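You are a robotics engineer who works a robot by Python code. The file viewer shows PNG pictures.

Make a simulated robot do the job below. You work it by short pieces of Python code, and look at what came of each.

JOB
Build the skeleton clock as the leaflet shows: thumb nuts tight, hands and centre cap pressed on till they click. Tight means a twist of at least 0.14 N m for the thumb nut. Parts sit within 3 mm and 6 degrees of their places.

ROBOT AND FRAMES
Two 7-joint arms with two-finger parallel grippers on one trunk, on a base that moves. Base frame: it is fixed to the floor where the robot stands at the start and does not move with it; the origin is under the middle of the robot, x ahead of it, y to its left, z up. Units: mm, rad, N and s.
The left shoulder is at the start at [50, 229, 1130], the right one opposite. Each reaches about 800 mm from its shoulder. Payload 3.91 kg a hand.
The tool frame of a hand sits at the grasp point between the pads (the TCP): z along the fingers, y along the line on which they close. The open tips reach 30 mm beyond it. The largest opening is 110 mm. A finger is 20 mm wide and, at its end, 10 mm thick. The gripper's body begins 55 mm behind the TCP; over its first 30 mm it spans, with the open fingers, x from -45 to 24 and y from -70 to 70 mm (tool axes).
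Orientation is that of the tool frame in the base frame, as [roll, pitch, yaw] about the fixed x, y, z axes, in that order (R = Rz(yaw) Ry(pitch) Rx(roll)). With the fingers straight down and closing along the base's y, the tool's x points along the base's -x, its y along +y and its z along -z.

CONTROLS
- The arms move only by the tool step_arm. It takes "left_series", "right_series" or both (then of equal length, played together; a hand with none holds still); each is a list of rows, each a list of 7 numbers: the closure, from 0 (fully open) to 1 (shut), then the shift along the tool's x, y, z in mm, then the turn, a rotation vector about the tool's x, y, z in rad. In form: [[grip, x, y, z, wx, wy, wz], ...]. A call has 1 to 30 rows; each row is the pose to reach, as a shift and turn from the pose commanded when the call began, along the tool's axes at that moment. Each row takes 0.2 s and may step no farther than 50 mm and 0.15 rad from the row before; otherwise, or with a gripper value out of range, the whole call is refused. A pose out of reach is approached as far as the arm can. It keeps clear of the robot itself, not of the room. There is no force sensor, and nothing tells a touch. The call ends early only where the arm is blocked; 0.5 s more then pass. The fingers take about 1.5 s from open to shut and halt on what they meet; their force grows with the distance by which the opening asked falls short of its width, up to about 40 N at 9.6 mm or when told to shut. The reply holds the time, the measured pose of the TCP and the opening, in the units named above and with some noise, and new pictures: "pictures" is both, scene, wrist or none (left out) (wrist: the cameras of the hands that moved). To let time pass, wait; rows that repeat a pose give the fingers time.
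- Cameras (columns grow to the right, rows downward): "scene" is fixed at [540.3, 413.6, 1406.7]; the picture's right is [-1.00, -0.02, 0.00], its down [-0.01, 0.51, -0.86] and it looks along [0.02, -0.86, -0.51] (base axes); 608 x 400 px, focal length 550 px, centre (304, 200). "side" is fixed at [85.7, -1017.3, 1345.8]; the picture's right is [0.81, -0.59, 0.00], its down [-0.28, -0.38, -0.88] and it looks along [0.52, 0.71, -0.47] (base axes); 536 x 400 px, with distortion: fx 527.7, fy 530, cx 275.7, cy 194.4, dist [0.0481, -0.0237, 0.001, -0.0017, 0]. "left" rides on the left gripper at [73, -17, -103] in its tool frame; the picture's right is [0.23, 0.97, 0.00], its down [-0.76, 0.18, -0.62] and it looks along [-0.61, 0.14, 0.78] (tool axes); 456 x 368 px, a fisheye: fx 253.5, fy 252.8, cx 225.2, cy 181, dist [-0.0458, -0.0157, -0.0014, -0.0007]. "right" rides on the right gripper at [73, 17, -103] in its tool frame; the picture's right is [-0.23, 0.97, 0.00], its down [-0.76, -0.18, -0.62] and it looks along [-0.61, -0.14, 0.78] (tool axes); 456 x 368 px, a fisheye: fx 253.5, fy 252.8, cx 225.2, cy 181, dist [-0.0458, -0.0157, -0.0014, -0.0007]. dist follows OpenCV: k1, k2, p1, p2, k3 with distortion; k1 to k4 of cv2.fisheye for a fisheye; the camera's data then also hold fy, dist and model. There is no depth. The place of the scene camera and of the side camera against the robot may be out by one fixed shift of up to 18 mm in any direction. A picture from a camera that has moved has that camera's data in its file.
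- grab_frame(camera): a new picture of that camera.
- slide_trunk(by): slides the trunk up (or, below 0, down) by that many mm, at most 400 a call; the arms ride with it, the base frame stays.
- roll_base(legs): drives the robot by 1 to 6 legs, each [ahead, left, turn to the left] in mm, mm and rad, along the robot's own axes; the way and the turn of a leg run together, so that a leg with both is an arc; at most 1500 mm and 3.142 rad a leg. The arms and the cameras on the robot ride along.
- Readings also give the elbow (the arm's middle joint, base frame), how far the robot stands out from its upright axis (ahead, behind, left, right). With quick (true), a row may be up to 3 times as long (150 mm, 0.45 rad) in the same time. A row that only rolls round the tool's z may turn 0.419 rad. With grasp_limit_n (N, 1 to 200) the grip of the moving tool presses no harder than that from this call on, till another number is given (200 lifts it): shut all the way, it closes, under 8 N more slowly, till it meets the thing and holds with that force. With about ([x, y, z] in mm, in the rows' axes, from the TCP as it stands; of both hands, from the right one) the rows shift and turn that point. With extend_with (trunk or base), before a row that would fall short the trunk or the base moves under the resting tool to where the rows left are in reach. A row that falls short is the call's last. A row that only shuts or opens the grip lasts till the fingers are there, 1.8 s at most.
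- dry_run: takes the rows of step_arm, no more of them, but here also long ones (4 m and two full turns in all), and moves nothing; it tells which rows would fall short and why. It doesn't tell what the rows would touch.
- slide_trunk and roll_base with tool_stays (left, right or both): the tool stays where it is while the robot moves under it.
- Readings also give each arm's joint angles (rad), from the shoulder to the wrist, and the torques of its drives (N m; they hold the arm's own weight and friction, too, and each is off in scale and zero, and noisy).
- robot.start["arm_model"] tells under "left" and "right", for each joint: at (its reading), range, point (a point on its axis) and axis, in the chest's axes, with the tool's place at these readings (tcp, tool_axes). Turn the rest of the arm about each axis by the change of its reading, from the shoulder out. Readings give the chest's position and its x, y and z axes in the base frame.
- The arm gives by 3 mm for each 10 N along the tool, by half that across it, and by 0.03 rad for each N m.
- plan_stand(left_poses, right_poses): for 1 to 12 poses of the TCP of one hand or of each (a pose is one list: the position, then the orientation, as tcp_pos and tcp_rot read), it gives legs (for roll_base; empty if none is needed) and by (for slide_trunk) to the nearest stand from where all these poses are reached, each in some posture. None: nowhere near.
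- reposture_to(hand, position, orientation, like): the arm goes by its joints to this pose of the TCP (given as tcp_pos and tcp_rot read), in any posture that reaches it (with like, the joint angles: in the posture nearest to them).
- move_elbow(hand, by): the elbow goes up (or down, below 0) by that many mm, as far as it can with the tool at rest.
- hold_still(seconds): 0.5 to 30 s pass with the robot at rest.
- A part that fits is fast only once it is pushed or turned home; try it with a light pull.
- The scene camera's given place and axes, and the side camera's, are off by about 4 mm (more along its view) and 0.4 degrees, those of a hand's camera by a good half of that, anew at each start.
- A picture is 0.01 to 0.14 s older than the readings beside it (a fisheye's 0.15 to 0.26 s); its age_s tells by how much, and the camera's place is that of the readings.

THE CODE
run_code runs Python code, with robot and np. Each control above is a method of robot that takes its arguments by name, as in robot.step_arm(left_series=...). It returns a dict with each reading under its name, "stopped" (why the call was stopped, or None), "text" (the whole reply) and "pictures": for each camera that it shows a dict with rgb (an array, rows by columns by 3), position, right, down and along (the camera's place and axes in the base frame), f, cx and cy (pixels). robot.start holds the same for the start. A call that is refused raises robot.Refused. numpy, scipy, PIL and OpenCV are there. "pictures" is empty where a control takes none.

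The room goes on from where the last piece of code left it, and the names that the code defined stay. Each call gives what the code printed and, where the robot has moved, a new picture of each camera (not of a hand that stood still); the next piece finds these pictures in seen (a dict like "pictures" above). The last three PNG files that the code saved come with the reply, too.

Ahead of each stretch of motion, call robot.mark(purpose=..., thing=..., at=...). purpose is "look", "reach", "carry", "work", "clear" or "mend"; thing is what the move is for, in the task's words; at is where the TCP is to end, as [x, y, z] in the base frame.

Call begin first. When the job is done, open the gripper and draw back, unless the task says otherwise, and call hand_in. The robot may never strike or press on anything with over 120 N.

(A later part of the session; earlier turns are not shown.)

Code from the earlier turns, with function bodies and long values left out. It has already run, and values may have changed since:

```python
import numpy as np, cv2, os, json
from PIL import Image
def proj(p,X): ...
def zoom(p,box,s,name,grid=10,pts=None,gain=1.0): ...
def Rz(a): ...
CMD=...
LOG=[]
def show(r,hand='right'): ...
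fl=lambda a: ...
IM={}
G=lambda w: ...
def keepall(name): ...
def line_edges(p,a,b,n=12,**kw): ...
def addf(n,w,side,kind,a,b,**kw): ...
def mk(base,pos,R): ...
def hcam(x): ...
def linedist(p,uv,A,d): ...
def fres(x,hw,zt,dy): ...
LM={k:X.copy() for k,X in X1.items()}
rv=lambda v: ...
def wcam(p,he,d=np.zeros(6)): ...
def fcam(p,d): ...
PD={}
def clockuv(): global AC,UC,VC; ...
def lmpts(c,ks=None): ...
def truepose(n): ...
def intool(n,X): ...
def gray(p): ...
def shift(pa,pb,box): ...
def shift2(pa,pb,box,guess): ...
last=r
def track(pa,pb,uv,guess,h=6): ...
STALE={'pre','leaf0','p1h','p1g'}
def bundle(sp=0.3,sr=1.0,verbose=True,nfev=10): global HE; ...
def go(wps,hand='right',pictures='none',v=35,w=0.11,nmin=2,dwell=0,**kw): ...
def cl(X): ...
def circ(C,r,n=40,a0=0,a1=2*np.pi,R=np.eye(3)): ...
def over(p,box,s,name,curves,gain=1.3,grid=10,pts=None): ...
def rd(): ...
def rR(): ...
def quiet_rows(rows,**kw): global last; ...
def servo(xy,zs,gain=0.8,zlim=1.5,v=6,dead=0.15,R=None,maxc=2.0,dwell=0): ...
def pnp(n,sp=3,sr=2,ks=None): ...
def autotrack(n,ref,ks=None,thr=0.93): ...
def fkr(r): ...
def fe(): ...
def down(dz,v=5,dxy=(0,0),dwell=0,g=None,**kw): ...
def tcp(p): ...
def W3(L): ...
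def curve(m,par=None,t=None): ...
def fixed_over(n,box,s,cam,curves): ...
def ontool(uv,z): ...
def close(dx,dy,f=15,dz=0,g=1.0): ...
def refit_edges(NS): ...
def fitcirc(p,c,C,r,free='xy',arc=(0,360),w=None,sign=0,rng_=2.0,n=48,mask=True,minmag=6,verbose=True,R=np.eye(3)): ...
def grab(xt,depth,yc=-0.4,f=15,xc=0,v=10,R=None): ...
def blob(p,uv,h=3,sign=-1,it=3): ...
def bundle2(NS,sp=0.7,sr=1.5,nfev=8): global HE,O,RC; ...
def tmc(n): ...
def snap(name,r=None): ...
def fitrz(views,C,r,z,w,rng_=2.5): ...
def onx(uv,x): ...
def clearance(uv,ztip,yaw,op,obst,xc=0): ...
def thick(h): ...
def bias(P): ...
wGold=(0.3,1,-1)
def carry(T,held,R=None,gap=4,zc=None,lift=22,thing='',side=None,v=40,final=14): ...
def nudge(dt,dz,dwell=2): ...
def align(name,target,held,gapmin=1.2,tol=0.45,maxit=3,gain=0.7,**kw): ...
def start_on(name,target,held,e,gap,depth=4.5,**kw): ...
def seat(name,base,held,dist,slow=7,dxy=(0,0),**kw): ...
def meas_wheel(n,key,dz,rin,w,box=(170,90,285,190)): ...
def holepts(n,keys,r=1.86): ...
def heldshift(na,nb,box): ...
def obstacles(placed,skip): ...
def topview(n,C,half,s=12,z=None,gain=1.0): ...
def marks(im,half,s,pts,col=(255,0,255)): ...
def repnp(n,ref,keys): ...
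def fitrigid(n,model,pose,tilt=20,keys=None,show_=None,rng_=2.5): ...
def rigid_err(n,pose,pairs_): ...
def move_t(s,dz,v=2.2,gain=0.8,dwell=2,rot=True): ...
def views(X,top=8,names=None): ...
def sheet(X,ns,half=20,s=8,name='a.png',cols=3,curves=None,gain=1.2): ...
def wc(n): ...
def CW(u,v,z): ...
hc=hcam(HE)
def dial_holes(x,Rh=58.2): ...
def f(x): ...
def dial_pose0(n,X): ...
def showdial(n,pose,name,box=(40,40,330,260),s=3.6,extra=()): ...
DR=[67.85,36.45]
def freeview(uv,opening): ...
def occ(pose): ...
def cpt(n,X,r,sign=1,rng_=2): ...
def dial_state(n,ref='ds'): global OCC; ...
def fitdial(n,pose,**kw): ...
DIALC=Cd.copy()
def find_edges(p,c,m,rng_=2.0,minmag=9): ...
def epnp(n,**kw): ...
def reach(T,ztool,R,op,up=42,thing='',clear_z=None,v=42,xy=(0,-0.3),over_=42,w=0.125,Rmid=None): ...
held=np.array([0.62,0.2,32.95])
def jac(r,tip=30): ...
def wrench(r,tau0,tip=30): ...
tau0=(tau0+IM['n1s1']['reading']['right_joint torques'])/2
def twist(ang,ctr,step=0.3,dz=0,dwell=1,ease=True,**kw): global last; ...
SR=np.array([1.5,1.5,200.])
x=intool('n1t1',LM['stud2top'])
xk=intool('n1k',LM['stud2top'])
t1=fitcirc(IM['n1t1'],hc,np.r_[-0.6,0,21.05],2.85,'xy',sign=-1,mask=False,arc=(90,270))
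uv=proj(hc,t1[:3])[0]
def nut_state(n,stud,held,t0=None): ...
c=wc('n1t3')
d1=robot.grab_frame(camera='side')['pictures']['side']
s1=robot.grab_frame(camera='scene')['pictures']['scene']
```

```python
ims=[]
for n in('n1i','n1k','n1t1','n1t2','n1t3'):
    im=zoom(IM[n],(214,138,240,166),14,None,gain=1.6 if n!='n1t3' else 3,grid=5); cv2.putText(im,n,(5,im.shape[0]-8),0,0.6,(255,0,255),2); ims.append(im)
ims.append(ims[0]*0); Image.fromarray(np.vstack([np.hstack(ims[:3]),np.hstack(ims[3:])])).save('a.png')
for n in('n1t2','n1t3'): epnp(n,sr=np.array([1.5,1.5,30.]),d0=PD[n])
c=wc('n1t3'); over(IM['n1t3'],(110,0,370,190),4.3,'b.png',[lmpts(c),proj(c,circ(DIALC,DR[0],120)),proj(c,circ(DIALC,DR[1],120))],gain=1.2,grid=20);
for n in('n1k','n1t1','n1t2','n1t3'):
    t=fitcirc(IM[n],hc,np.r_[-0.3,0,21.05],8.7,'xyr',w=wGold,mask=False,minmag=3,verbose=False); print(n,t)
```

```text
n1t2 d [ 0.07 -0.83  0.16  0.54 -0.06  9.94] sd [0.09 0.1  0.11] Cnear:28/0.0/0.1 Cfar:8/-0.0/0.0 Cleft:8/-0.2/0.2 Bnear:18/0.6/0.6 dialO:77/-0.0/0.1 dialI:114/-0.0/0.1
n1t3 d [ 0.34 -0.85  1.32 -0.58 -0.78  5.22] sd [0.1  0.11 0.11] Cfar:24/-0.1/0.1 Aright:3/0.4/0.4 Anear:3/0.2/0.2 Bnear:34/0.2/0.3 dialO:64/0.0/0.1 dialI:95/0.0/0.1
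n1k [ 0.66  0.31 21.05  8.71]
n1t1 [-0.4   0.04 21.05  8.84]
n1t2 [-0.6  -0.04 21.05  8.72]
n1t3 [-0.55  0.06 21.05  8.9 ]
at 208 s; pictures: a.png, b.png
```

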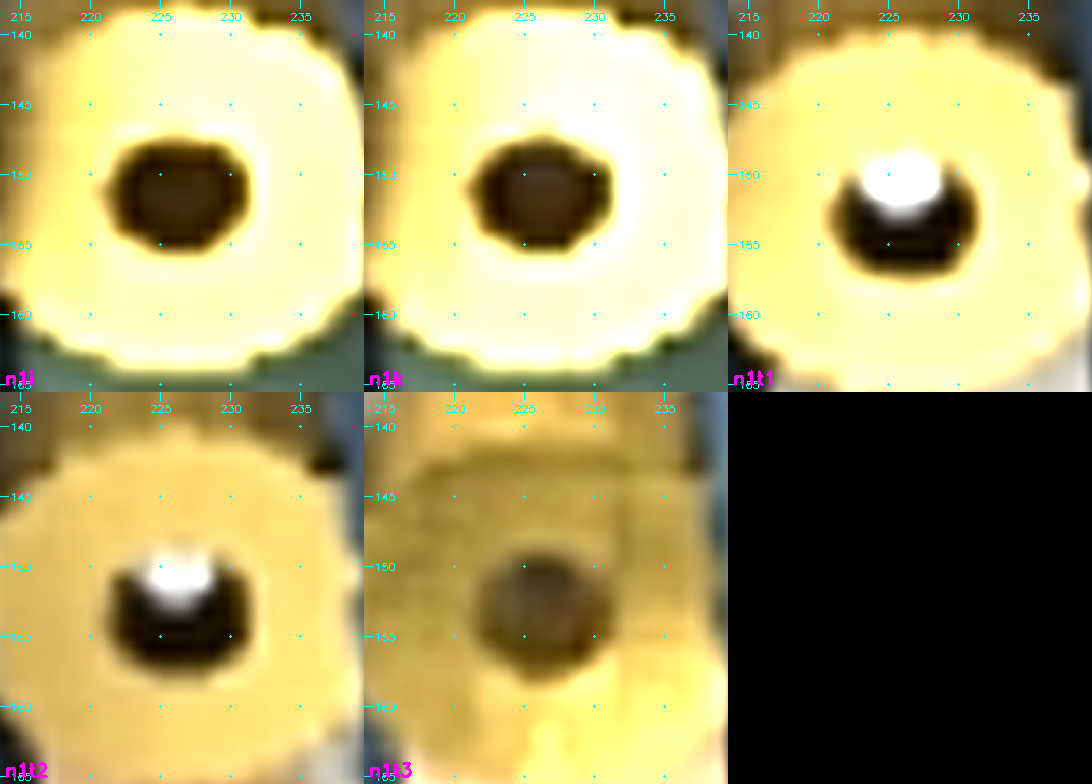

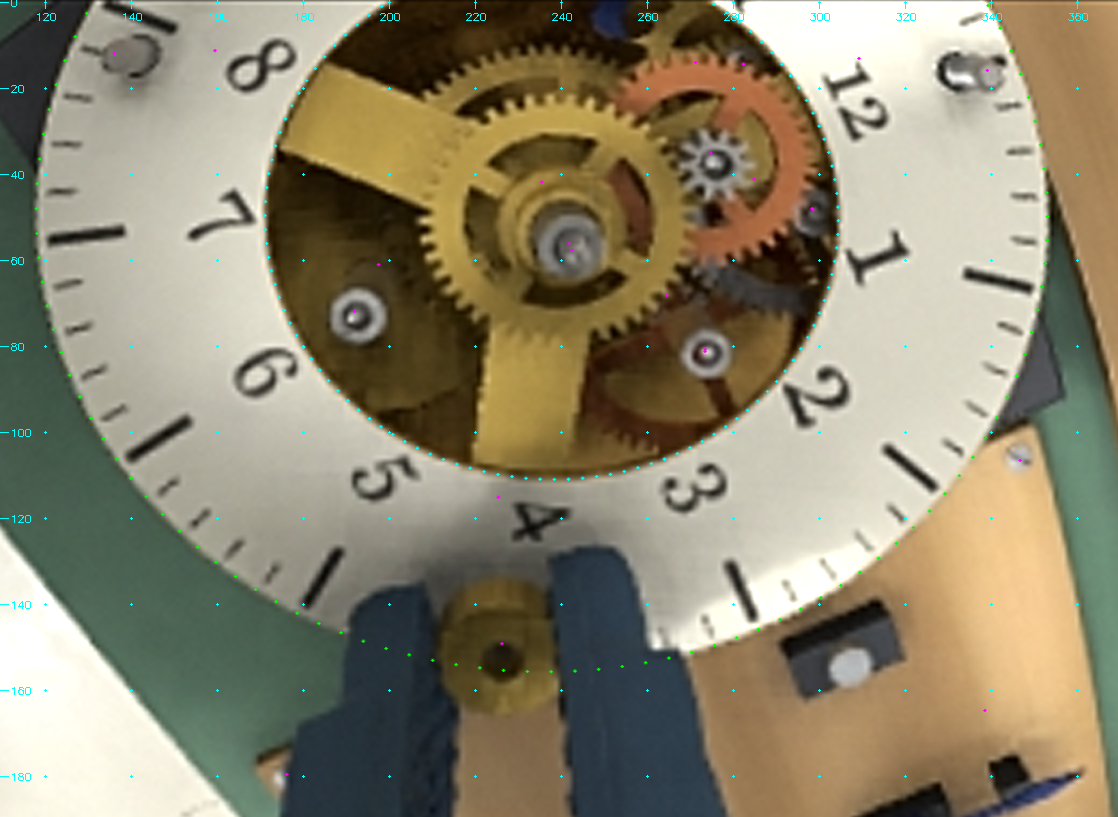

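```python
def knurl(n,z=21.05,x0=0):
    p=IM[n]; t=fitcirc(p,hc,np.r_[x0,0,z],8.75,'xy',w=wGold,mask=False,minmag=3,verbose=False)
    a=np.radians(np.arange(-180,180,0.5)); rr=np.arange(7,10.6,0.1)
    X=t[:3]+np.stack([np.cos(a)[None]*rr[:,None],np.sin(a)[None]*rr[:,None],0*a[None]*rr[:,None]],-1)
    uv=proj(hc,X.reshape(-1,3)).reshape(len(rr),len(a),2).astype(np.float32)
    im=cv2.remap(np.asarray(p['rgb'],np.float32),uv[...,0],uv[...,1],cv2.INTER_CUBIC); return np.degrees(a),rr,im
from scipy.ndimage import gaussian_filter1d
rows=[]
for n in('n1g','n1c','n1s','n1i','n1k','n1t1','n1t2','n1t3'):
    a,rr,im=knurl(n,x0={'n1g':1.8,'n1t1':-0.4,'n1t2':-0.6,'n1t3':-0.6}.get(n,0.6)); g=im[(rr>8.3)&(rr<9.3)].mean(0)[:,:2].mean(1); g=g-gaussian_filter1d(g,20,mode='wrap')
    m=np.abs(a)<50; sp={k:(g[m]*np.exp(-1j*k*np.radians(a[m]))).mean() for k in(16,18,20,22,24,26,28,30,32,36)}
    print(n,' '.join('%d:%.1f/%4.0f'%(k,abs(v),np.degrees(np.angle(v))) for k,v in sp.items()))
    v=cv2.resize(np.clip(im*(230/im.max()),0,255).astype(np.uint8),None,fx=1.5,fy=2.5); cv2.putText(v,n,(5,15),0,0.5,(255,0,255),1); rows.append(v)
Image.fromarray(np.vstack(rows)).save('a.png')
```

```text
n1g 16:0.8/  -9 18:0.7/ 177 20:0.8/ 157 22:1.9/  22 24:3.5/  11 26:2.0/   2 28:0.5/-149 30:0.9/ 168 32:0.5/  83 36:0.5/ -99
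n1c 16:2.7/ 114 18:2.7/ 128 20:1.0/-106 22:2.5/ -60 24:1.2/  -8 26:1.4/  79 28:0.5/ 107 30:0.6/ -77 32:0.5/ -50 36:0.1/ 143
n1s 16:4.3/ -23 18:5.0/-107 20:4.1/-171 22:4.5/  88 24:6.3/  33 26:4.9/ -11 28:2.3/ -70 30:1.5/-166 32:1.2/ 139 36:0.3/ -54
n1i 16:4.2/   8 18:3.6/-105 20:4.5/-165 22:4.4/ 103 24:6.8/  48 26:5.5/  12 28:2.3/ -41 30:1.2/-134 32:0.7/ 159 36:0.2/ -66
n1k 16:5.0/  -5 18:4.2/ -90 20:4.1/-154 22:3.9/ 107 24:6.3/  50 26:4.9/  13 28:1.7/ -69 30:2.7/-168 32:2.1/ 147 36:1.3/  18
n1t1 16:2.1/-117 18:3.1/-135 20:1.0/-135 22:3.2/  39 24:4.6/  39 26:2.7/  20 28:1.9/ -31 30:1.4/ -29 32:0.5/  56 36:0.4/ -15
n1t2 16:0.9/ 180 18:1.4/-160 20:0.9/-123 22:2.4/  30 24:4.2/  45 26:2.2/  64 28:0.7/ 163 30:0.3/-163 32:0.1/ -53 36:1.1/-116
n1t3 16:0.9/  -4 18:0.6/-136 20:1.4/-132 22:0.9/-103 24:0.4/ -25 26:0.1/ -32 28:0.5/ -97 30:0.4/ -63 32:0.3/  65 36:0.2/ 146
at 208 s; pictures: a.png
```

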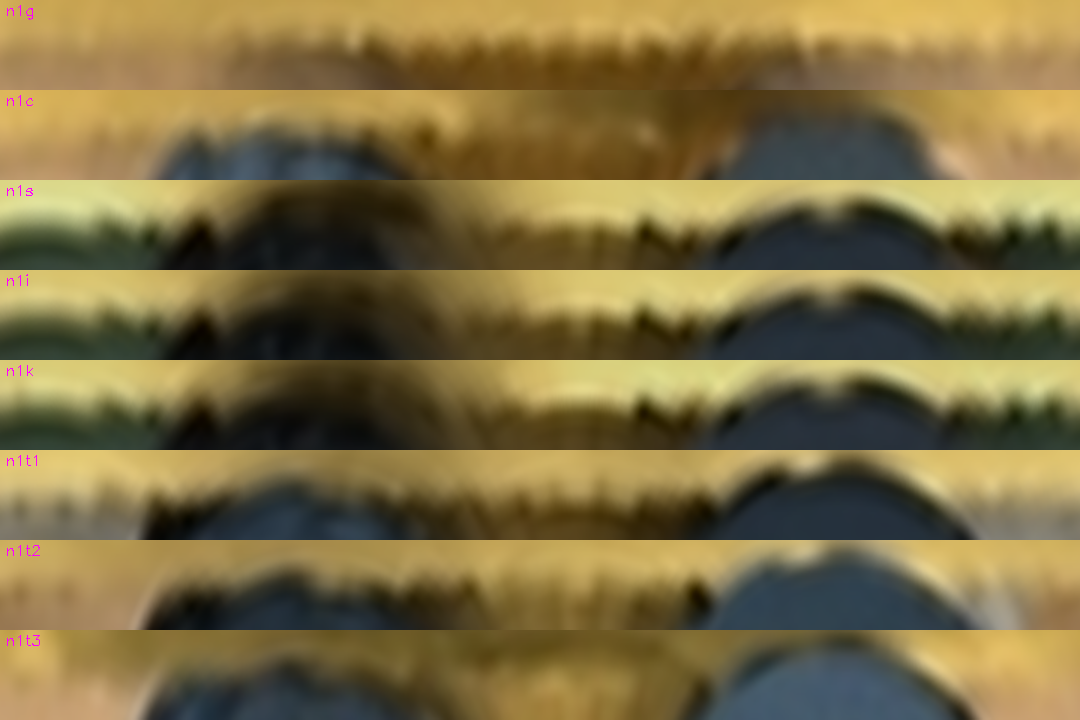

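```python
def rewind(ang,shift=(0,0,0),op=26,f=22,step=0.4):
    """open, turn the wrist back by ang, shut again"""
    global last
    c=CMD['right']; robot.mark(purpose='work',thing='thumb nut',at=fl(c['P']+c['R']@np.array(shift,float)))
    quiet_rows([[G(op),0,0,0,0,0,0]])
    n=int(np.ceil(abs(ang)/step))+1; sp=np.ones(n); sp[0]=0.35; sp[-1]=0.55; a=np.cumsum(sp)/sp.sum()*ang
    if a[0]>0.14: a=np.r_[0.14,0.14+(np.cumsum(sp[1:])/sp[1:].sum())*(ang-0.14)]
    if np.diff(a).max()>0.415: a=np.r_[0.14,np.linspace(0.14,ang,n+1)[1:]]
    rows=[[G(op)]+fl(shift)+[0,0,float(-k)] for k in a]; rows+=[rows[-1]]*2
    r=robot.step_arm(right_series=rows,pictures='none'); c['P']=c['P']+c['R']@np.array(shift,float); c['R']=c['R']@Rz(-ang); c['g']=G(op)
    LOG.append(('right',c['P'].copy(),c['R'].copy(),c['g'],{k:v for k,v in r.items() if k!='pictures'})); last=r; show(r)
    return r
r=rewind(5.4,shift=(-1.0,0.1,-1.5))
snap('n1u'); epnp('n1u',sr=np.array([1.5,1.5,30.])); x=intool('n1u',LM['stud2top']); print('stud in tool',x,'tmc',tmc('n1u'))
t1=fitcirc(IM['n1u'],hc,np.r_[x[:2],x[2]-3.7],8.75,'xyr',w=wGold,mask=False,minmag=3); uv=proj(hc,t1[:3])[0]
for z in(2,3,4,5,6): print(z,ontool(uv,x[2]-z)-x)
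over(IM['n1u'],(195,110,260,175),14,'b.png',[proj(hc,circ(t1[:3],t1[3])),proj(hc,circ(x,2.3))],gain=1.2);
```

```text
t 212.4 stopped None tcp [ 517.7 -443.3  890.6] err [ 0.27  0.3  -0.28] rot err mrad [1.76 3.55 2.95] open 25.9
   q [1.463, 1.395, -1.627, 2.257, 1.454, -1.457, -2.525] tau [6.9, 1.17, 5.75, 0.99, -0.11, 0.08, -0.01] chest [187.3, -127.6, 1126.5]
n1u d [ 1.2  -1.26  0.25 -0.19 -1.36 -2.49] sd [0.08 0.07 0.09] Cnear:6/0.2/0.2 Cfar:32/0.1/0.1 Cleft:12/-0.7/0.7 Cright:30/-0.1/0.1 Aright:33/0.6/0.6 Anear:21/-0.0/0.1 Bnear:23/-0.0/0.1 dialO:70/-0.0/0.1 dialI:120/-0.0/0.1
stud in tool [ 0.06  0.08 24.02] tmc [ 1.47 -0.96 -0.03]
circle [-0.54  0.38 20.32  8.95] n 48 mad 0.12
2 [-1.66  0.08 -2.  ]
3 [-1.03  0.21 -3.  ]
4 [-0.41  0.34 -4.  ]
5 [ 0.21  0.47 -5.  ]
6 [ 0.83  0.6  -6.  ]
at 212 s; pictures: scene, right, side, b.png
```

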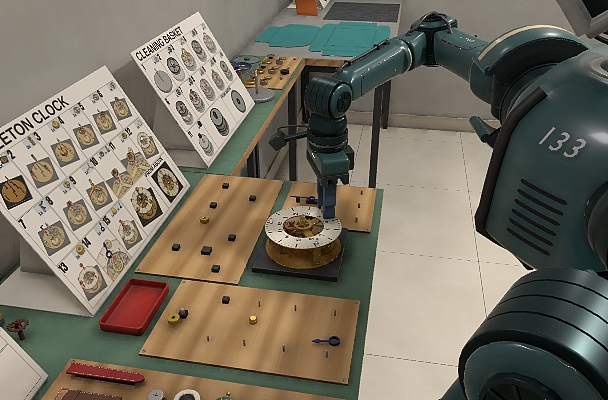

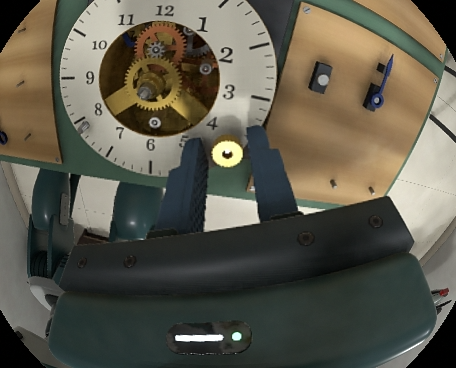

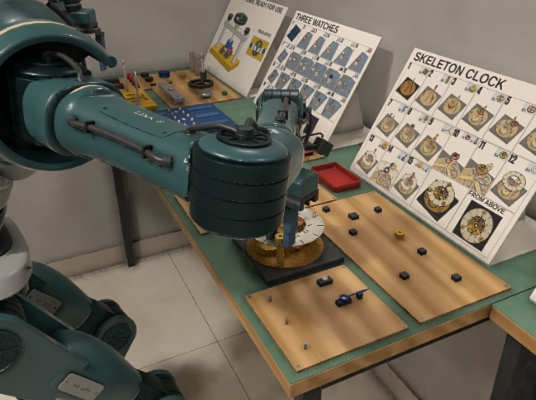

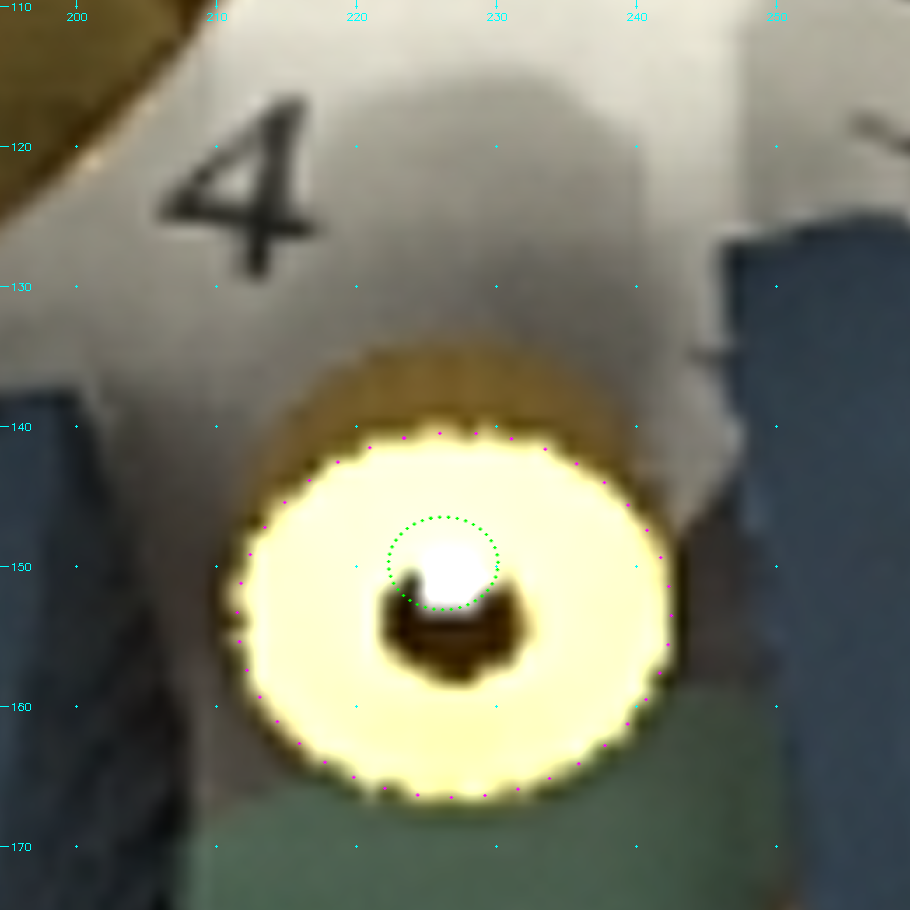

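```python
def phase(n,z,x0):
    a,rr,im=knurl(n,z=z,x0=x0); g=im[(rr>8.3)&(rr<9.3)].mean(0)[:,:2].mean(1); g=g-gaussian_filter1d(g,20,mode='wrap')
    o=[]
    for m in(np.abs(a)<50,np.abs(a)>135):
        wv=np.hanning(m.sum()+2)[1:-1]; aa=np.where(a[m]<-90,a[m]+360,a[m]); od=np.argsort(aa); v=(g[m][od]*wv*np.exp(-1j*24*np.radians(aa[od]))).sum()/wv.sum(); o.append('%.1f/%.0f'%(abs(v),np.degrees(np.angle(v))))
    print(n,'knurl',o)
for n,x0 in(('n1k',0.6),('n1t1',-0.4),('n1t2',-0.6),('n1t3',-0.6)): phase(n,21.05,x0)
phase('n1u',20.3,-0.5)
r=close(0,0,f=22); print(r['right_joint torques']); tau0=np.array(IM['n1u']['reading']['right_joint torques']); tau0[4:]=[0,0.04,0.01]
r=twist(2.0,np.array([-0.3,0.]),step=0.28,dz=0.8,dwell=3); held2=np.array([-0.4,0,20.3+11.9]); d,F=nut_state('n1v1','stud2top',held2); phase('n1v1',20.3,-0.5)
```

```text
n1k knurl ['4.9/52', '7.6/14']
n1t1 knurl ['5.0/29', '3.3/29']
n1t2 knurl ['4.0/48', '2.0/15']
n1t3 knurl ['0.9/-98', '0.6/-1']
n1u knurl ['8.9/177', '7.1/-169']
t 213.4 stopped None tcp [ 517.8 -443.7  890.6] err [ 0.37 -0.1  -0.28] rot err mrad [-0.17  3.05  2.95] open 16.3
   q [1.463, 1.395, -1.627, 2.255, 1.454, -1.459, -2.525] tau [7.23, 0.38, 5.62, 1.1, -0.05, -0.09, 0.04] chest [187.3, -127.6, 1126.5]
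[7.23, 0.38, 5.62, 1.1, -0.05, -0.09, 0.04]
t 215.9  q [1.419, 1.396, -1.583, 2.255, 1.449, -1.461, -0.525] tau [6.44, 2.61, 4.91, 0.03, -0.45, -0.33, 0.05] rot err [1.09 0.41 0.95] op 16.3
n1v1 stud in tool [-0.33 -0.1  23.82] depth 8.38 nut in tool [-0.9  -0.03] F tool [ 2.57 -0.96  2.97] twist -0.05 q7 -0.525 tmc [ 1.69 -0.97  0.56] yaw corr -2.4
n1v1 knurl ['2.5/-15', '0.1/16']
at 216 s; pictures: scene, right, side
```

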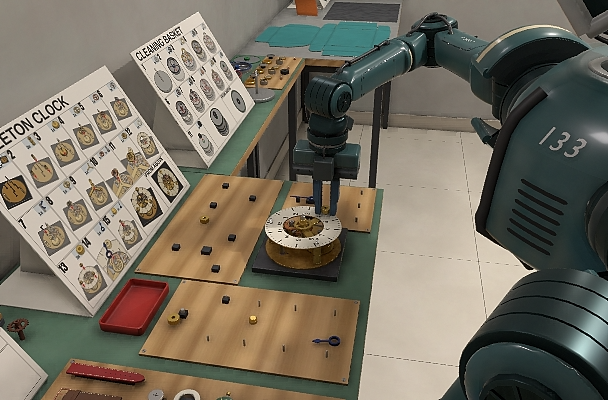

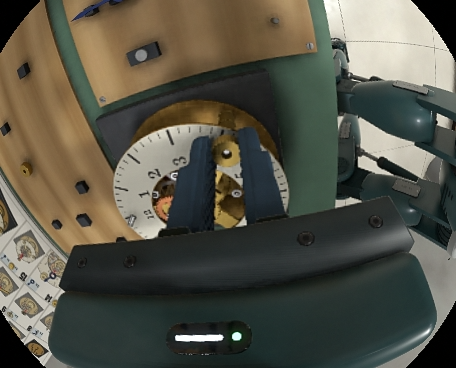

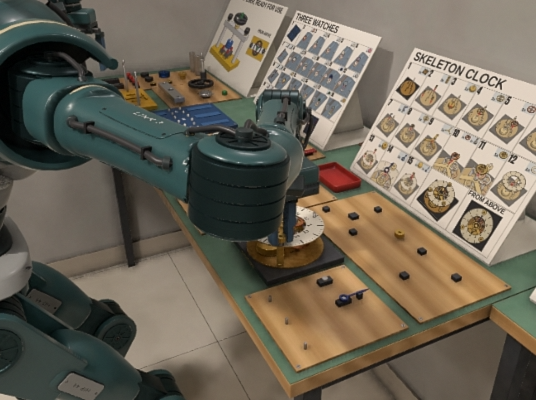

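```python
rows=[]
for n,z,x0 in(('n1t1',21.05,-0.4),('n1t2',21.05,-0.6),('n1u',20.3,-0.5),('n1v1',20.3,-0.7)):
    a,rr,im=knurl(n,z=z,x0=x0); v=cv2.resize(np.clip(im*(230/im.max()),0,255).astype(np.uint8),None,fx=1.5,fy=3); cv2.putText(v,n,(5,15),0,0.5,(255,0,255),1)
    for k in range(24): cv2.line(v,(k*45,100),(k*45,107),(0,255,255),1)
    rows.append(v)
Image.fromarray(np.vstack(rows)).save('a.png'); zoom(IM['n1v1'],(200,120,255,175),16,'b.png',gain=1.8);
```

```text
at 216 s; pictures: a.png, b.png
```

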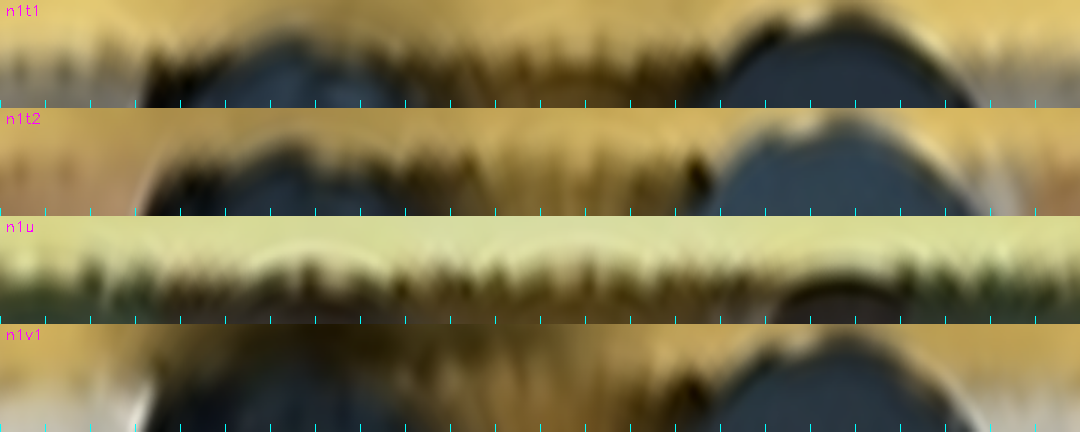

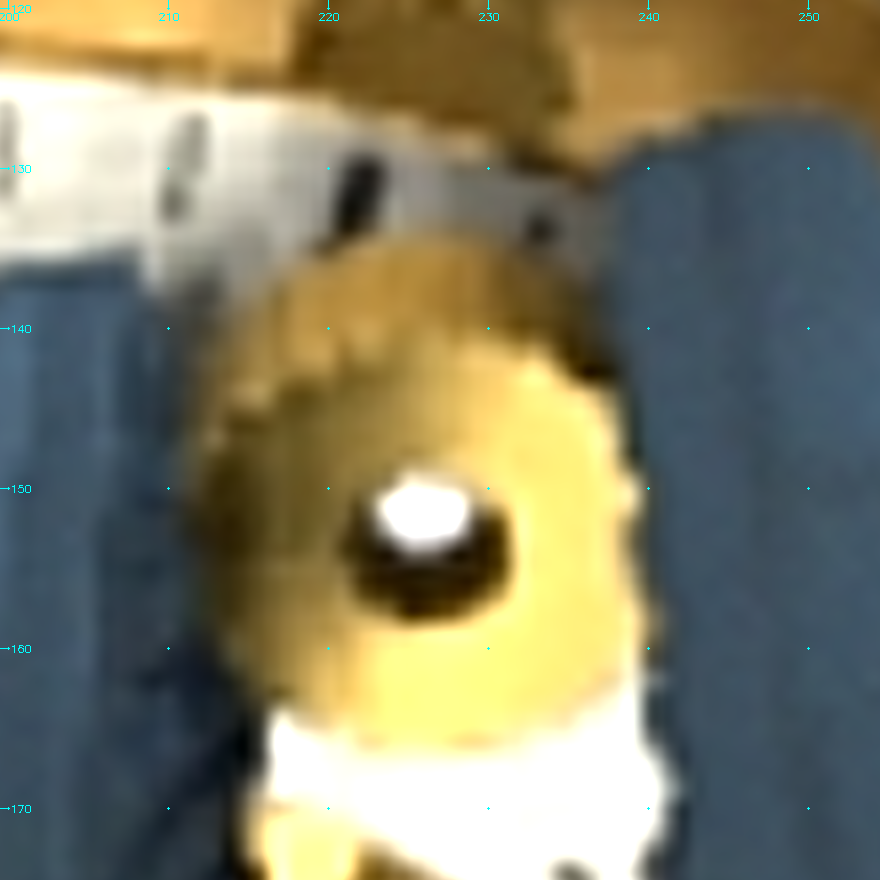

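```python
r=twist(2.66,np.array([-0.5,0.1]),step=0.28,dz=0.2,dwell=0)
r=quiet_rows([[CMD['right']['g'],0,0,0,0,0,0]]); print(r['clock'],r['right_joint torques'],r['right_joint angles'][6])
d,F=nut_state('n1v2','stud2top',held2); phase('n1v2',20.3,-0.7); zoom(IM['n1v2'],(200,120,255,175),16,'b.png',gain=1.4);
```

```text
t 218.5  q [1.422, 1.393, -1.588, 2.257, 1.443, -1.463, 2.147] tau [6.61, -0.03, 5.69, 1.61, 0.28, 0.32, 0.03] rot err [-4.95 -0.91 -4.24] op 16.1
218.7 [6.79, 0.15, 5.84, 1.62, 0.31, 0.42, 0.03] 2.147
n1v2 stud in tool [-0.2   0.46 23.58] depth 8.62 nut in tool [-0.91 -0.  ] F tool [2.17 0.7  0.11] twist -0.02 q7 2.147 tmc [ 1.6  -1.41  0.53] yaw corr 0.8
n1v2 knurl ['1.5/83', '3.1/22']
at 219 s; pictures: scene, right, side, b.png
```

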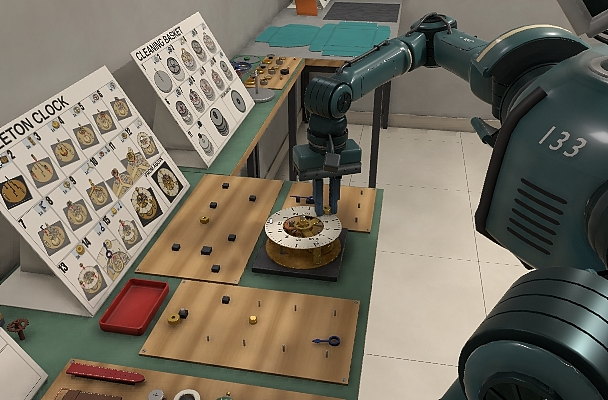

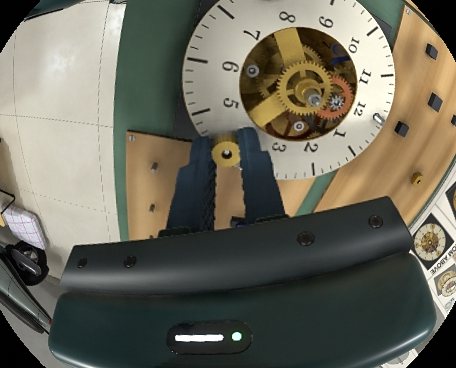

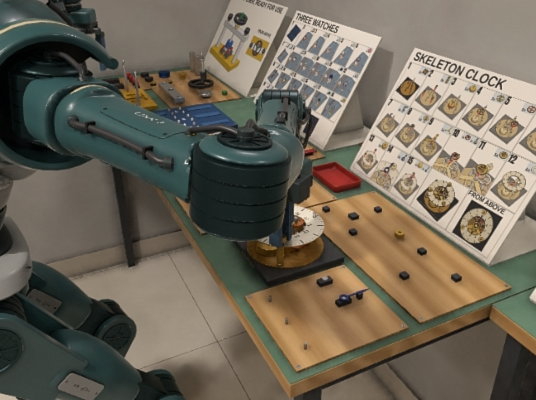

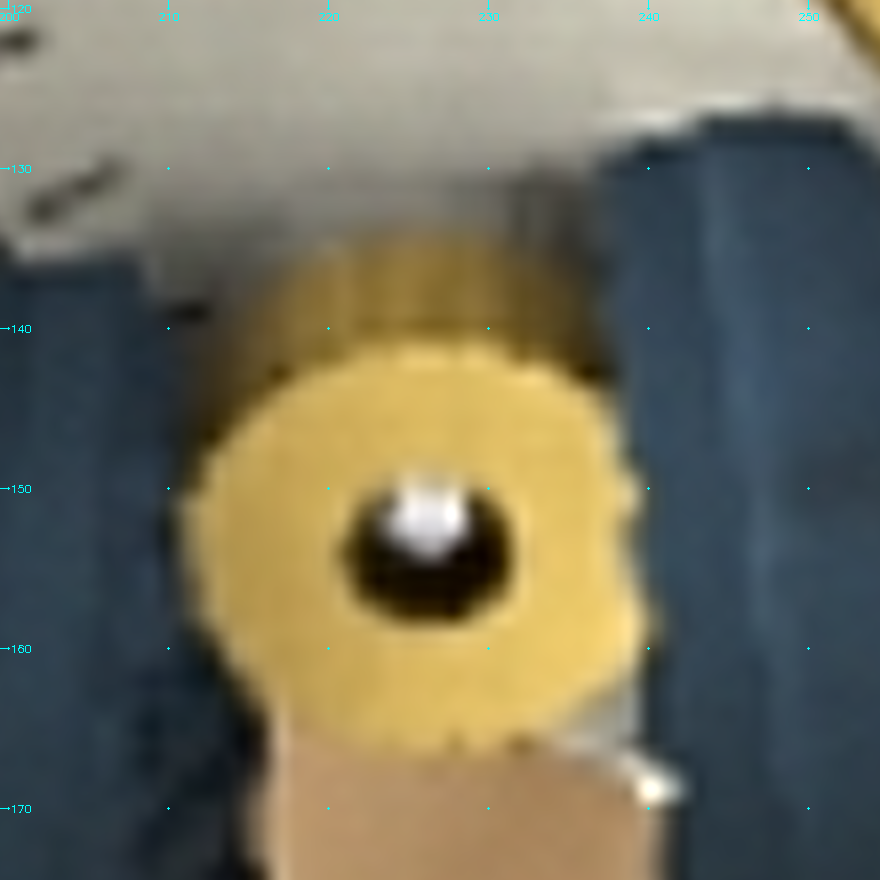

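```python
robot.mark(purpose='work',thing='thumb nut',at=fl(CMD['right']['P']+[0,0,2.5]))
down(-2.5,v=1.3,dwell=2); d,F=nut_state('n1p','stud2top',held2)
```

```text
down -2.5 fk [ 519.66 -443.98  890.16] lag [ 0.21 -0.22 -2.64] fk-cmd [ 2.83 -0.97 -2.22] op 16.1 tau [9.1, 1.81, 7.24, 0.74, -0.01, -0.05, -0.03] 
n1p stud in tool [-0.21  0.52 23.47] depth 8.73 nut in tool [-0.93 -0.01] F tool [-0.38 -0.3  -6.39] twist 0.03 q7 2.14 tmc [ 1.54 -1.48 -2.09] yaw corr -1.4
at 220 s; pictures: scene, side
```

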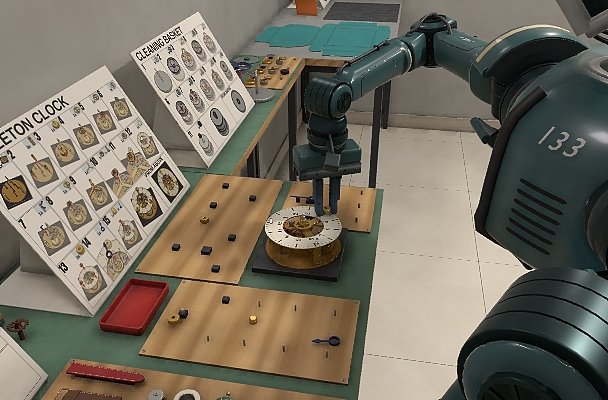

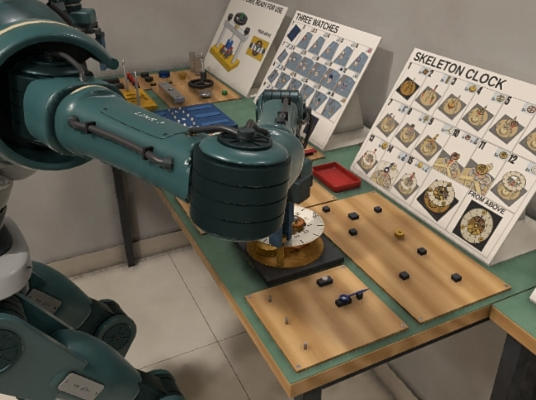

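```python
phase('n1p',20.3,-0.7)
r=twist(0.131,np.array([-0.5,0.1]),step=0.07,dz=2.6,dwell=2,ease=False); d,F=nut_state('n1v3','stud2top',held2); phase('n1v3',20.3,-0.7)
Image.fromarray(np.hstack([zoom(IM[n],(205,128,247,172),12,None,gain=1.4) for n in('n1p','n1v3')])).save('a.png')
```

```text
n1p knurl ['1.9/84', '3.1/22']
t 220.5  q [1.414, 1.391, -1.58, 2.255, 1.445, -1.464, 2.271] tau [7.48, 0.44, 6.12, 1.4, 0.04, 0.51, 0.04] rot err [-3.4   2.04  1.76] op 16.1
n1v3 stud in tool [-0.15  0.4  23.53] depth 8.67 nut in tool [-0.92 -0.01] F tool [ 1.57  1.48 -0.27] twist -0.02 q7 2.271 tmc [ 1.64 -1.45  0.57] yaw corr 5.5
n1v3 knurl ['1.2/89', '2.4/-0']
at 221 s; pictures: scene, right, side, a.png
```

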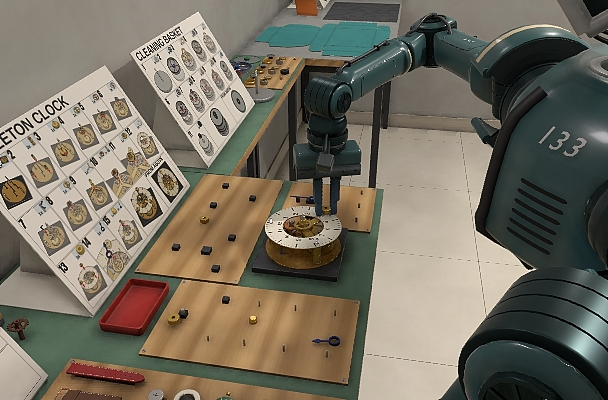

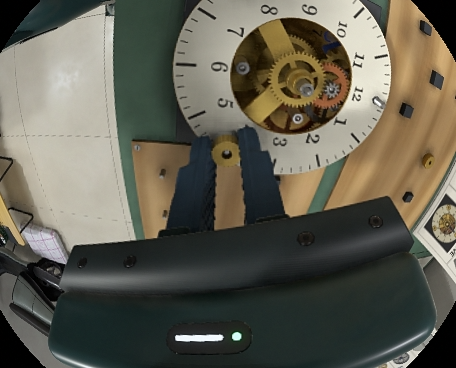

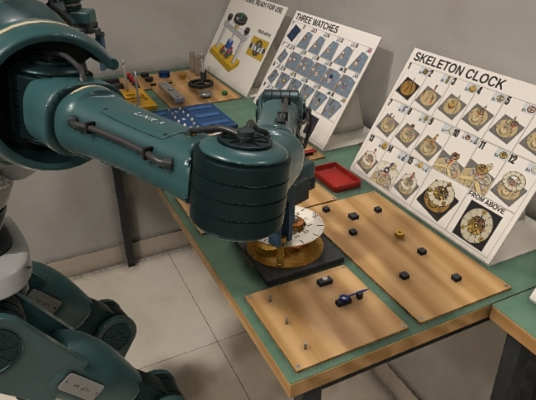

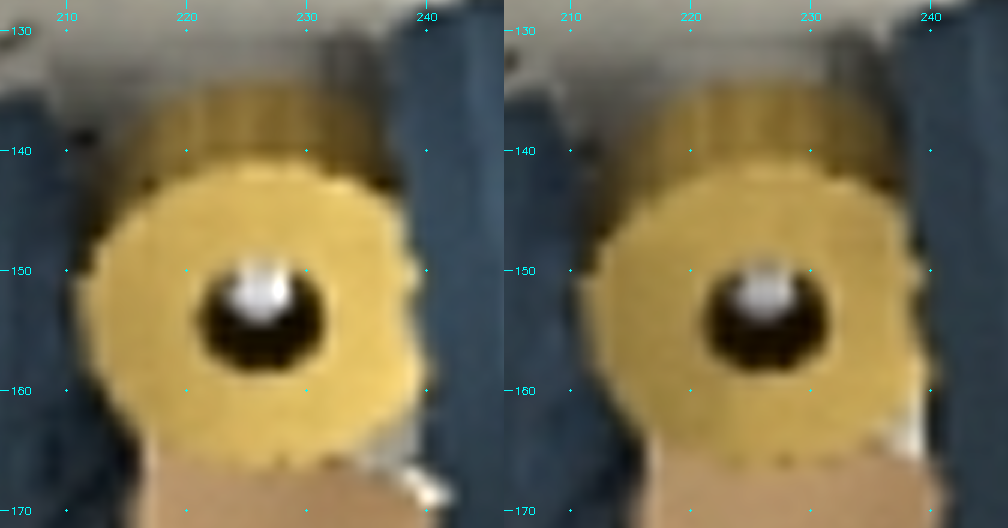

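```python
r=twist(0.6,np.array([-0.5,0.1]),step=0.25,dz=0,dwell=0)
r=rewind(5.7,shift=(-0.4,-0.1,0))
snap('n1w'); epnp('n1w',sr=np.array([1.5,1.5,30.]),verbose=False); x=intool('n1w',LM['stud2top']); print('stud in tool',x,'tmc',tmc('n1w'))
t1=fitcirc(IM['n1w'],hc,np.r_[x[:2],x[2]-3.3],8.75,'xyr',w=wGold,mask=False,minmag=3); uv=proj(hc,t1[:3])[0]
for z in(2,3,4,5): print(z,ontool(uv,x[2]-z)-x)
phase('n1w',x[2]-3.3,t1[0])
```

```text
t 221.7  q [1.381, 1.391, -1.545, 2.253, 1.443, -1.473, 2.869] tau [6.12, 1.72, 5.51, 1.1, -0.04, 0.22, 0.06] rot err [-2.98  3.11 -0.24] op 16.1
t 225.9 stopped None tcp [ 517.  -444.1  889.2] err [ 0.07 -0.82 -0.58] rot err mrad [-2.1   2.22  6.95] open 26.0
   q [1.475, 1.393, -1.649, 2.257, 1.45, -1.45, -2.834] tau [6.66, 0.45, 5.43, 0.89, -0.1, 0.12, 0.05] chest [187.3, -127.6, 1128.7]
stud in tool [ 0.34  0.62 22.9 ] tmc [ 1.41 -0.94 -0.05]
circle [-0.17  0.77 19.6   8.78] n 48 mad 0.11
2 [-1.32 -0.01 -2.  ]
3 [-0.69  0.12 -3.  ]
4 [-0.07  0.24 -4.  ]
5 [ 0.55  0.37 -5.  ]
n1w knurl ['5.7/-180', '4.0/160']
at 226 s; pictures: scene, right, side
```

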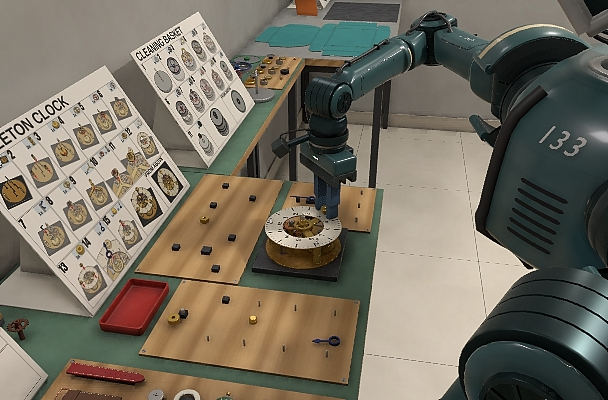

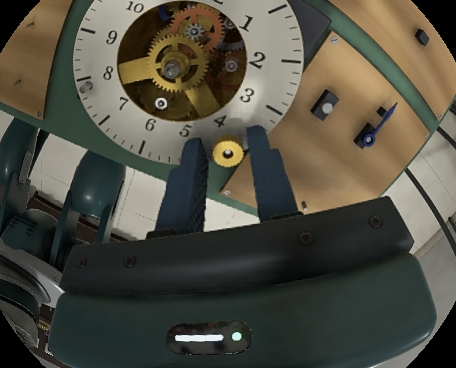

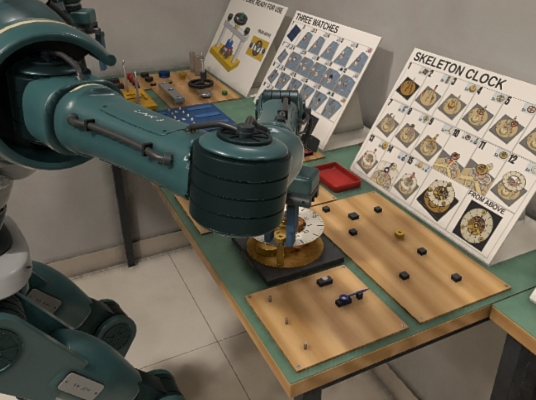

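```python
r=close(0,0.4,f=22)
r=twist(2.8,np.array([0.0,0.1]),step=0.3,dz=0.3,dwell=0)
if r['right_joint torques'][6]<0.13: r=twist(2.85,np.array([0.0,0.1]),step=0.3,dz=0.3,dwell=0)
```

```text
t 227.0 stopped None tcp [ 518.6 -444.3  890.5] err [ 1.46 -0.68  0.72] rot err mrad [-1.56  1.38  1.95] open 16.8
   q [1.475, 1.391, -1.648, 2.255, 1.447, -1.452, -2.829] tau [7.35, -0.38, 5.55, 2.08, 0.24, 0.31, 0.06] chest [187.4, -127.8, 1128.7]
t 229.7  q [1.45, 1.395, -1.625, 2.257, 1.443, -1.452, -0.028] tau [6.77, 0.94, 5.85, 1.17, -0.11, 0.01, 0.07] rot err [ 1.2  -1.71 -2.05] op 16.1
t 232.8  q [1.389, 1.395, -1.553, 2.257, 1.443, -1.468, 2.813] tau [8.34, 2.39, 6.57, 1.81, 0.13, -0.22, 0.02] rot err [-2.57  1.65  4.76] op 16.1
at 233 s; pictures: scene, right, side
```

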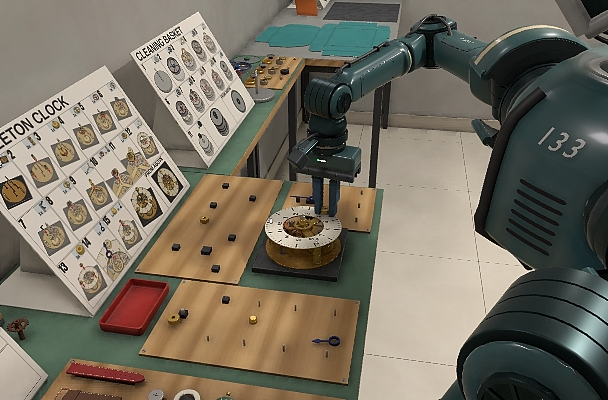

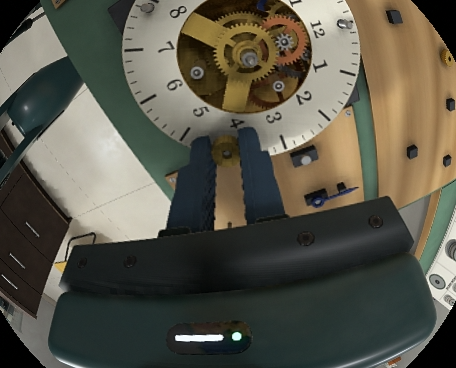

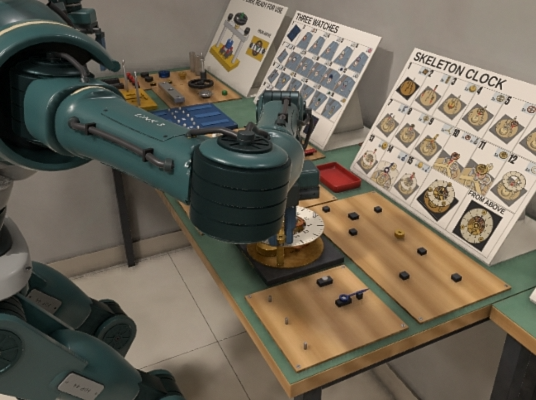

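```python
keepall('n1x'); epnp('n1x',sr=np.array([1.5,1.5,100.]),d0=[0,0,0,0,0,60]); epnp('n1x',sr=np.array([1.5,1.5,100.]),d0=PD['n1x'],verbose=False)
for n in('n1t3','n1x'):
    x=intool(n,LM['stud2top']); t1=fitcirc(IM[n],hc,np.r_[x[:2],20.3],2.85,'xy',sign=-1,mask=False,verbose=False,arc=(70,290)); uv=proj(hc,t1[:3])[0]
    print(n,x,uv,[(z,(ontool(uv,x[2]-z)-x)[0].round(2)) for z in(2,3,4,5)],tmc(n))
print(wrench(last,tau0))
Image.fromarray(np.hstack([zoom(IM[n],(205,120,247,172),12,None,gain=1.8) for n in('n1t3','n1x')])).save('a.png')
Image.fromarray(np.hstack([zoom(seen['scene'],(305,195,345,230),14,None,gain=1.2),zoom(seen['side'],(260,220,300,255),14,None,gain=1.2)])).save('b.png')
```

```text
n1x d [-2.2   1.95  2.67  0.23 -0.1  18.97] sd [0.2  0.29 0.32] Cfar:22/0.1/0.4 Bnear:29/0.2/0.4 dialO:15/-0.3/0.4 dialI:13/0.7/1.0
n1t3 [ 0.03  0.11 24.69] [226.49 153.84] [(2, np.float64(-1.97)), (3, np.float64(-1.35)), (4, np.float64(-0.73)), (5, np.float64(-0.1))] [ 0.98 -1.9   2.14]
n1x [-0.11  0.45 22.58] [226.68 154.7 ] [(2, np.float64(-1.12)), (3, np.float64(-0.49)), (4, np.float64(0.13)), (5, np.float64(0.76))] [ 1.48 -0.59  0.22]
[-1.34 -0.51  5.2  -0.01]
at 233 s; pictures: a.png, b.png
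```

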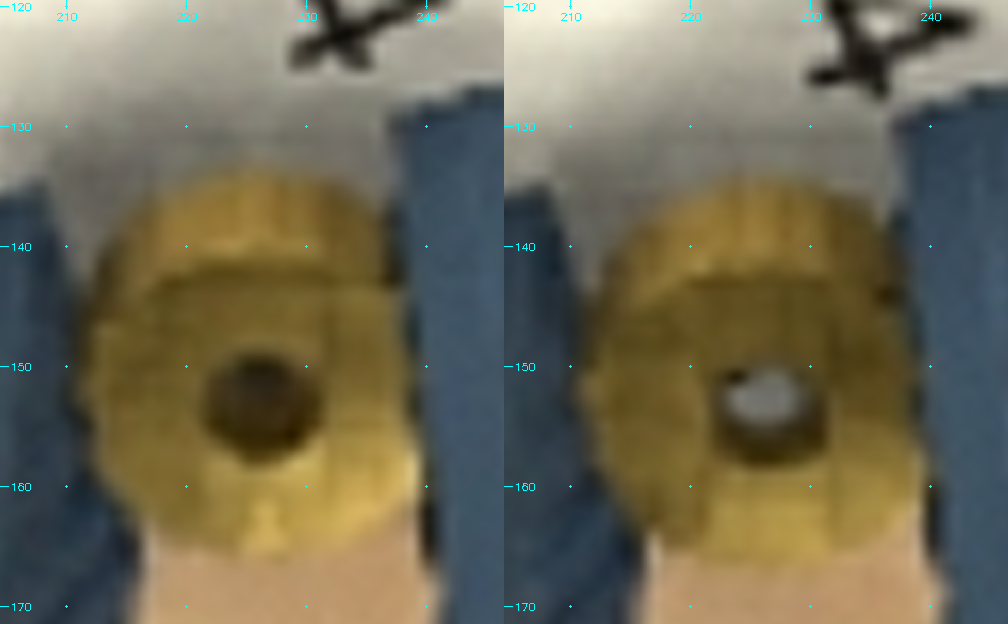

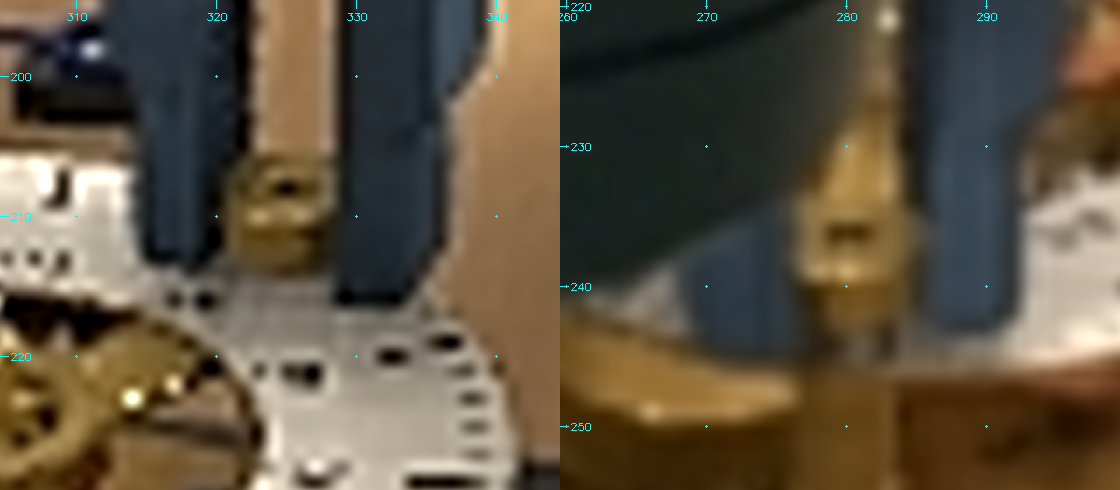

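```python
r=rewind(5.65,shift=(0,0,0.3))
snap('n1y'); epnp('n1y',sr=np.array([1.5,1.5,30.]),verbose=False); x=intool('n1y',LM['stud2top']); print('stud in tool',x,'tmc',tmc('n1y'))
t1=fitcirc(IM['n1y'],hc,np.r_[x[:2],x[2]-3.0],8.75,'xyr',w=wGold,mask=False,minmag=3); uv=proj(hc,t1[:3])[0]
for z in(2,3,4,5): print(z,ontool(uv,x[2]-z)-x)
phase('n1y',x[2]-3.0,t1[0])
r=close(0,0,f=25)
r=twist(2.8,np.array([0.0,0.0]),step=0.28,dz=0.3,dwell=0)
```

```text
t 237.8 stopped None tcp [ 519.6 -443.6  887.9] err [ 2.5   0.07 -0.98] rot err mrad [0.81 1.69 5.95] open 25.8
   q [1.485, 1.393, -1.663, 2.253, 1.449, -1.443, -2.836] tau [6.78, 1.06, 5.66, 1.07, -0.04, 0.06, 0.06] chest [186.0, -127.7, 1127.6]
stud in tool [-0.36 -0.14 21.54] tmc [ 2.2  -0.86 -0.51]
circle [-0.73  0.06 18.54  8.8 ] n 48 mad 0.12
2 [-1.01  0.07 -2.  ]
3 [-0.38  0.2  -3.  ]
4 [ 0.26  0.34 -4.  ]
5 [ 0.89  0.47 -5.  ]
n1y knurl ['6.7/-172', '6.4/168']
t 239.0 stopped None tcp [ 519.8 -443.9  887.9] err [ 2.7  -0.23 -0.98] rot err mrad [0.81 1.69 5.95] open 16.7
   q [1.485, 1.393, -1.663, 2.253, 1.449, -1.443, -2.836] tau [7.18, 1.12, 5.58, 0.99, 0.02, 0.04, -0.02] chest [186.1, -127.7, 1127.6]
t 241.6  q [1.398, 1.396, -1.569, 2.26, 1.435, -1.457, -0.03] tau [5.96, 0.37, 5.09, 2.04, 0.66, -0.01, 0.05] rot err [-1.44 -3.44  1.95] op 16.0
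at 242 s; pictures: scene, right, side
```

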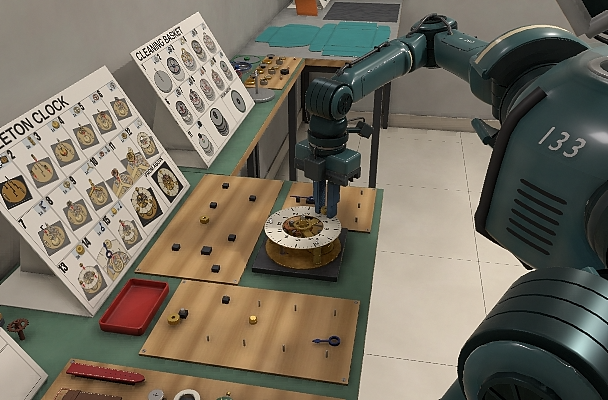

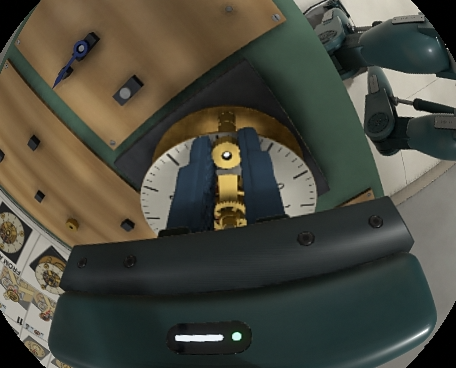

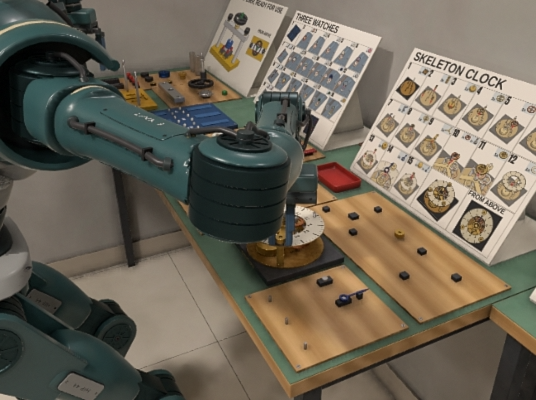

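```python
keepall('n1z'); phase('n1z',18.5,-0.7)
r=twist(2.225,np.array([-0.3,0.0]),step=0.28,dz=0.0,dwell=0); snap('n1z2'); phase('n1z2',18.5,-0.7)
Image.fromarray(np.hstack([zoom(IM[n],(205,128,247,175),12,None,gain=1.4) for n in('n1z','n1z2')])).save('a.png')
```

```text
n1z knurl ['6.7/12', '3.1/37']
t 243.7  q [1.431, 1.391, -1.606, 2.255, 1.442, -1.457, 2.199] tau [6.29, 0.1, 5.74, 2.09, 0.42, 0.46, 0.07] rot err [-1.36  1.3  -0.24] op 15.9
n1z2 knurl ['2.8/53', '1.9/20']
at 244 s; pictures: scene, right, side, a.png
```

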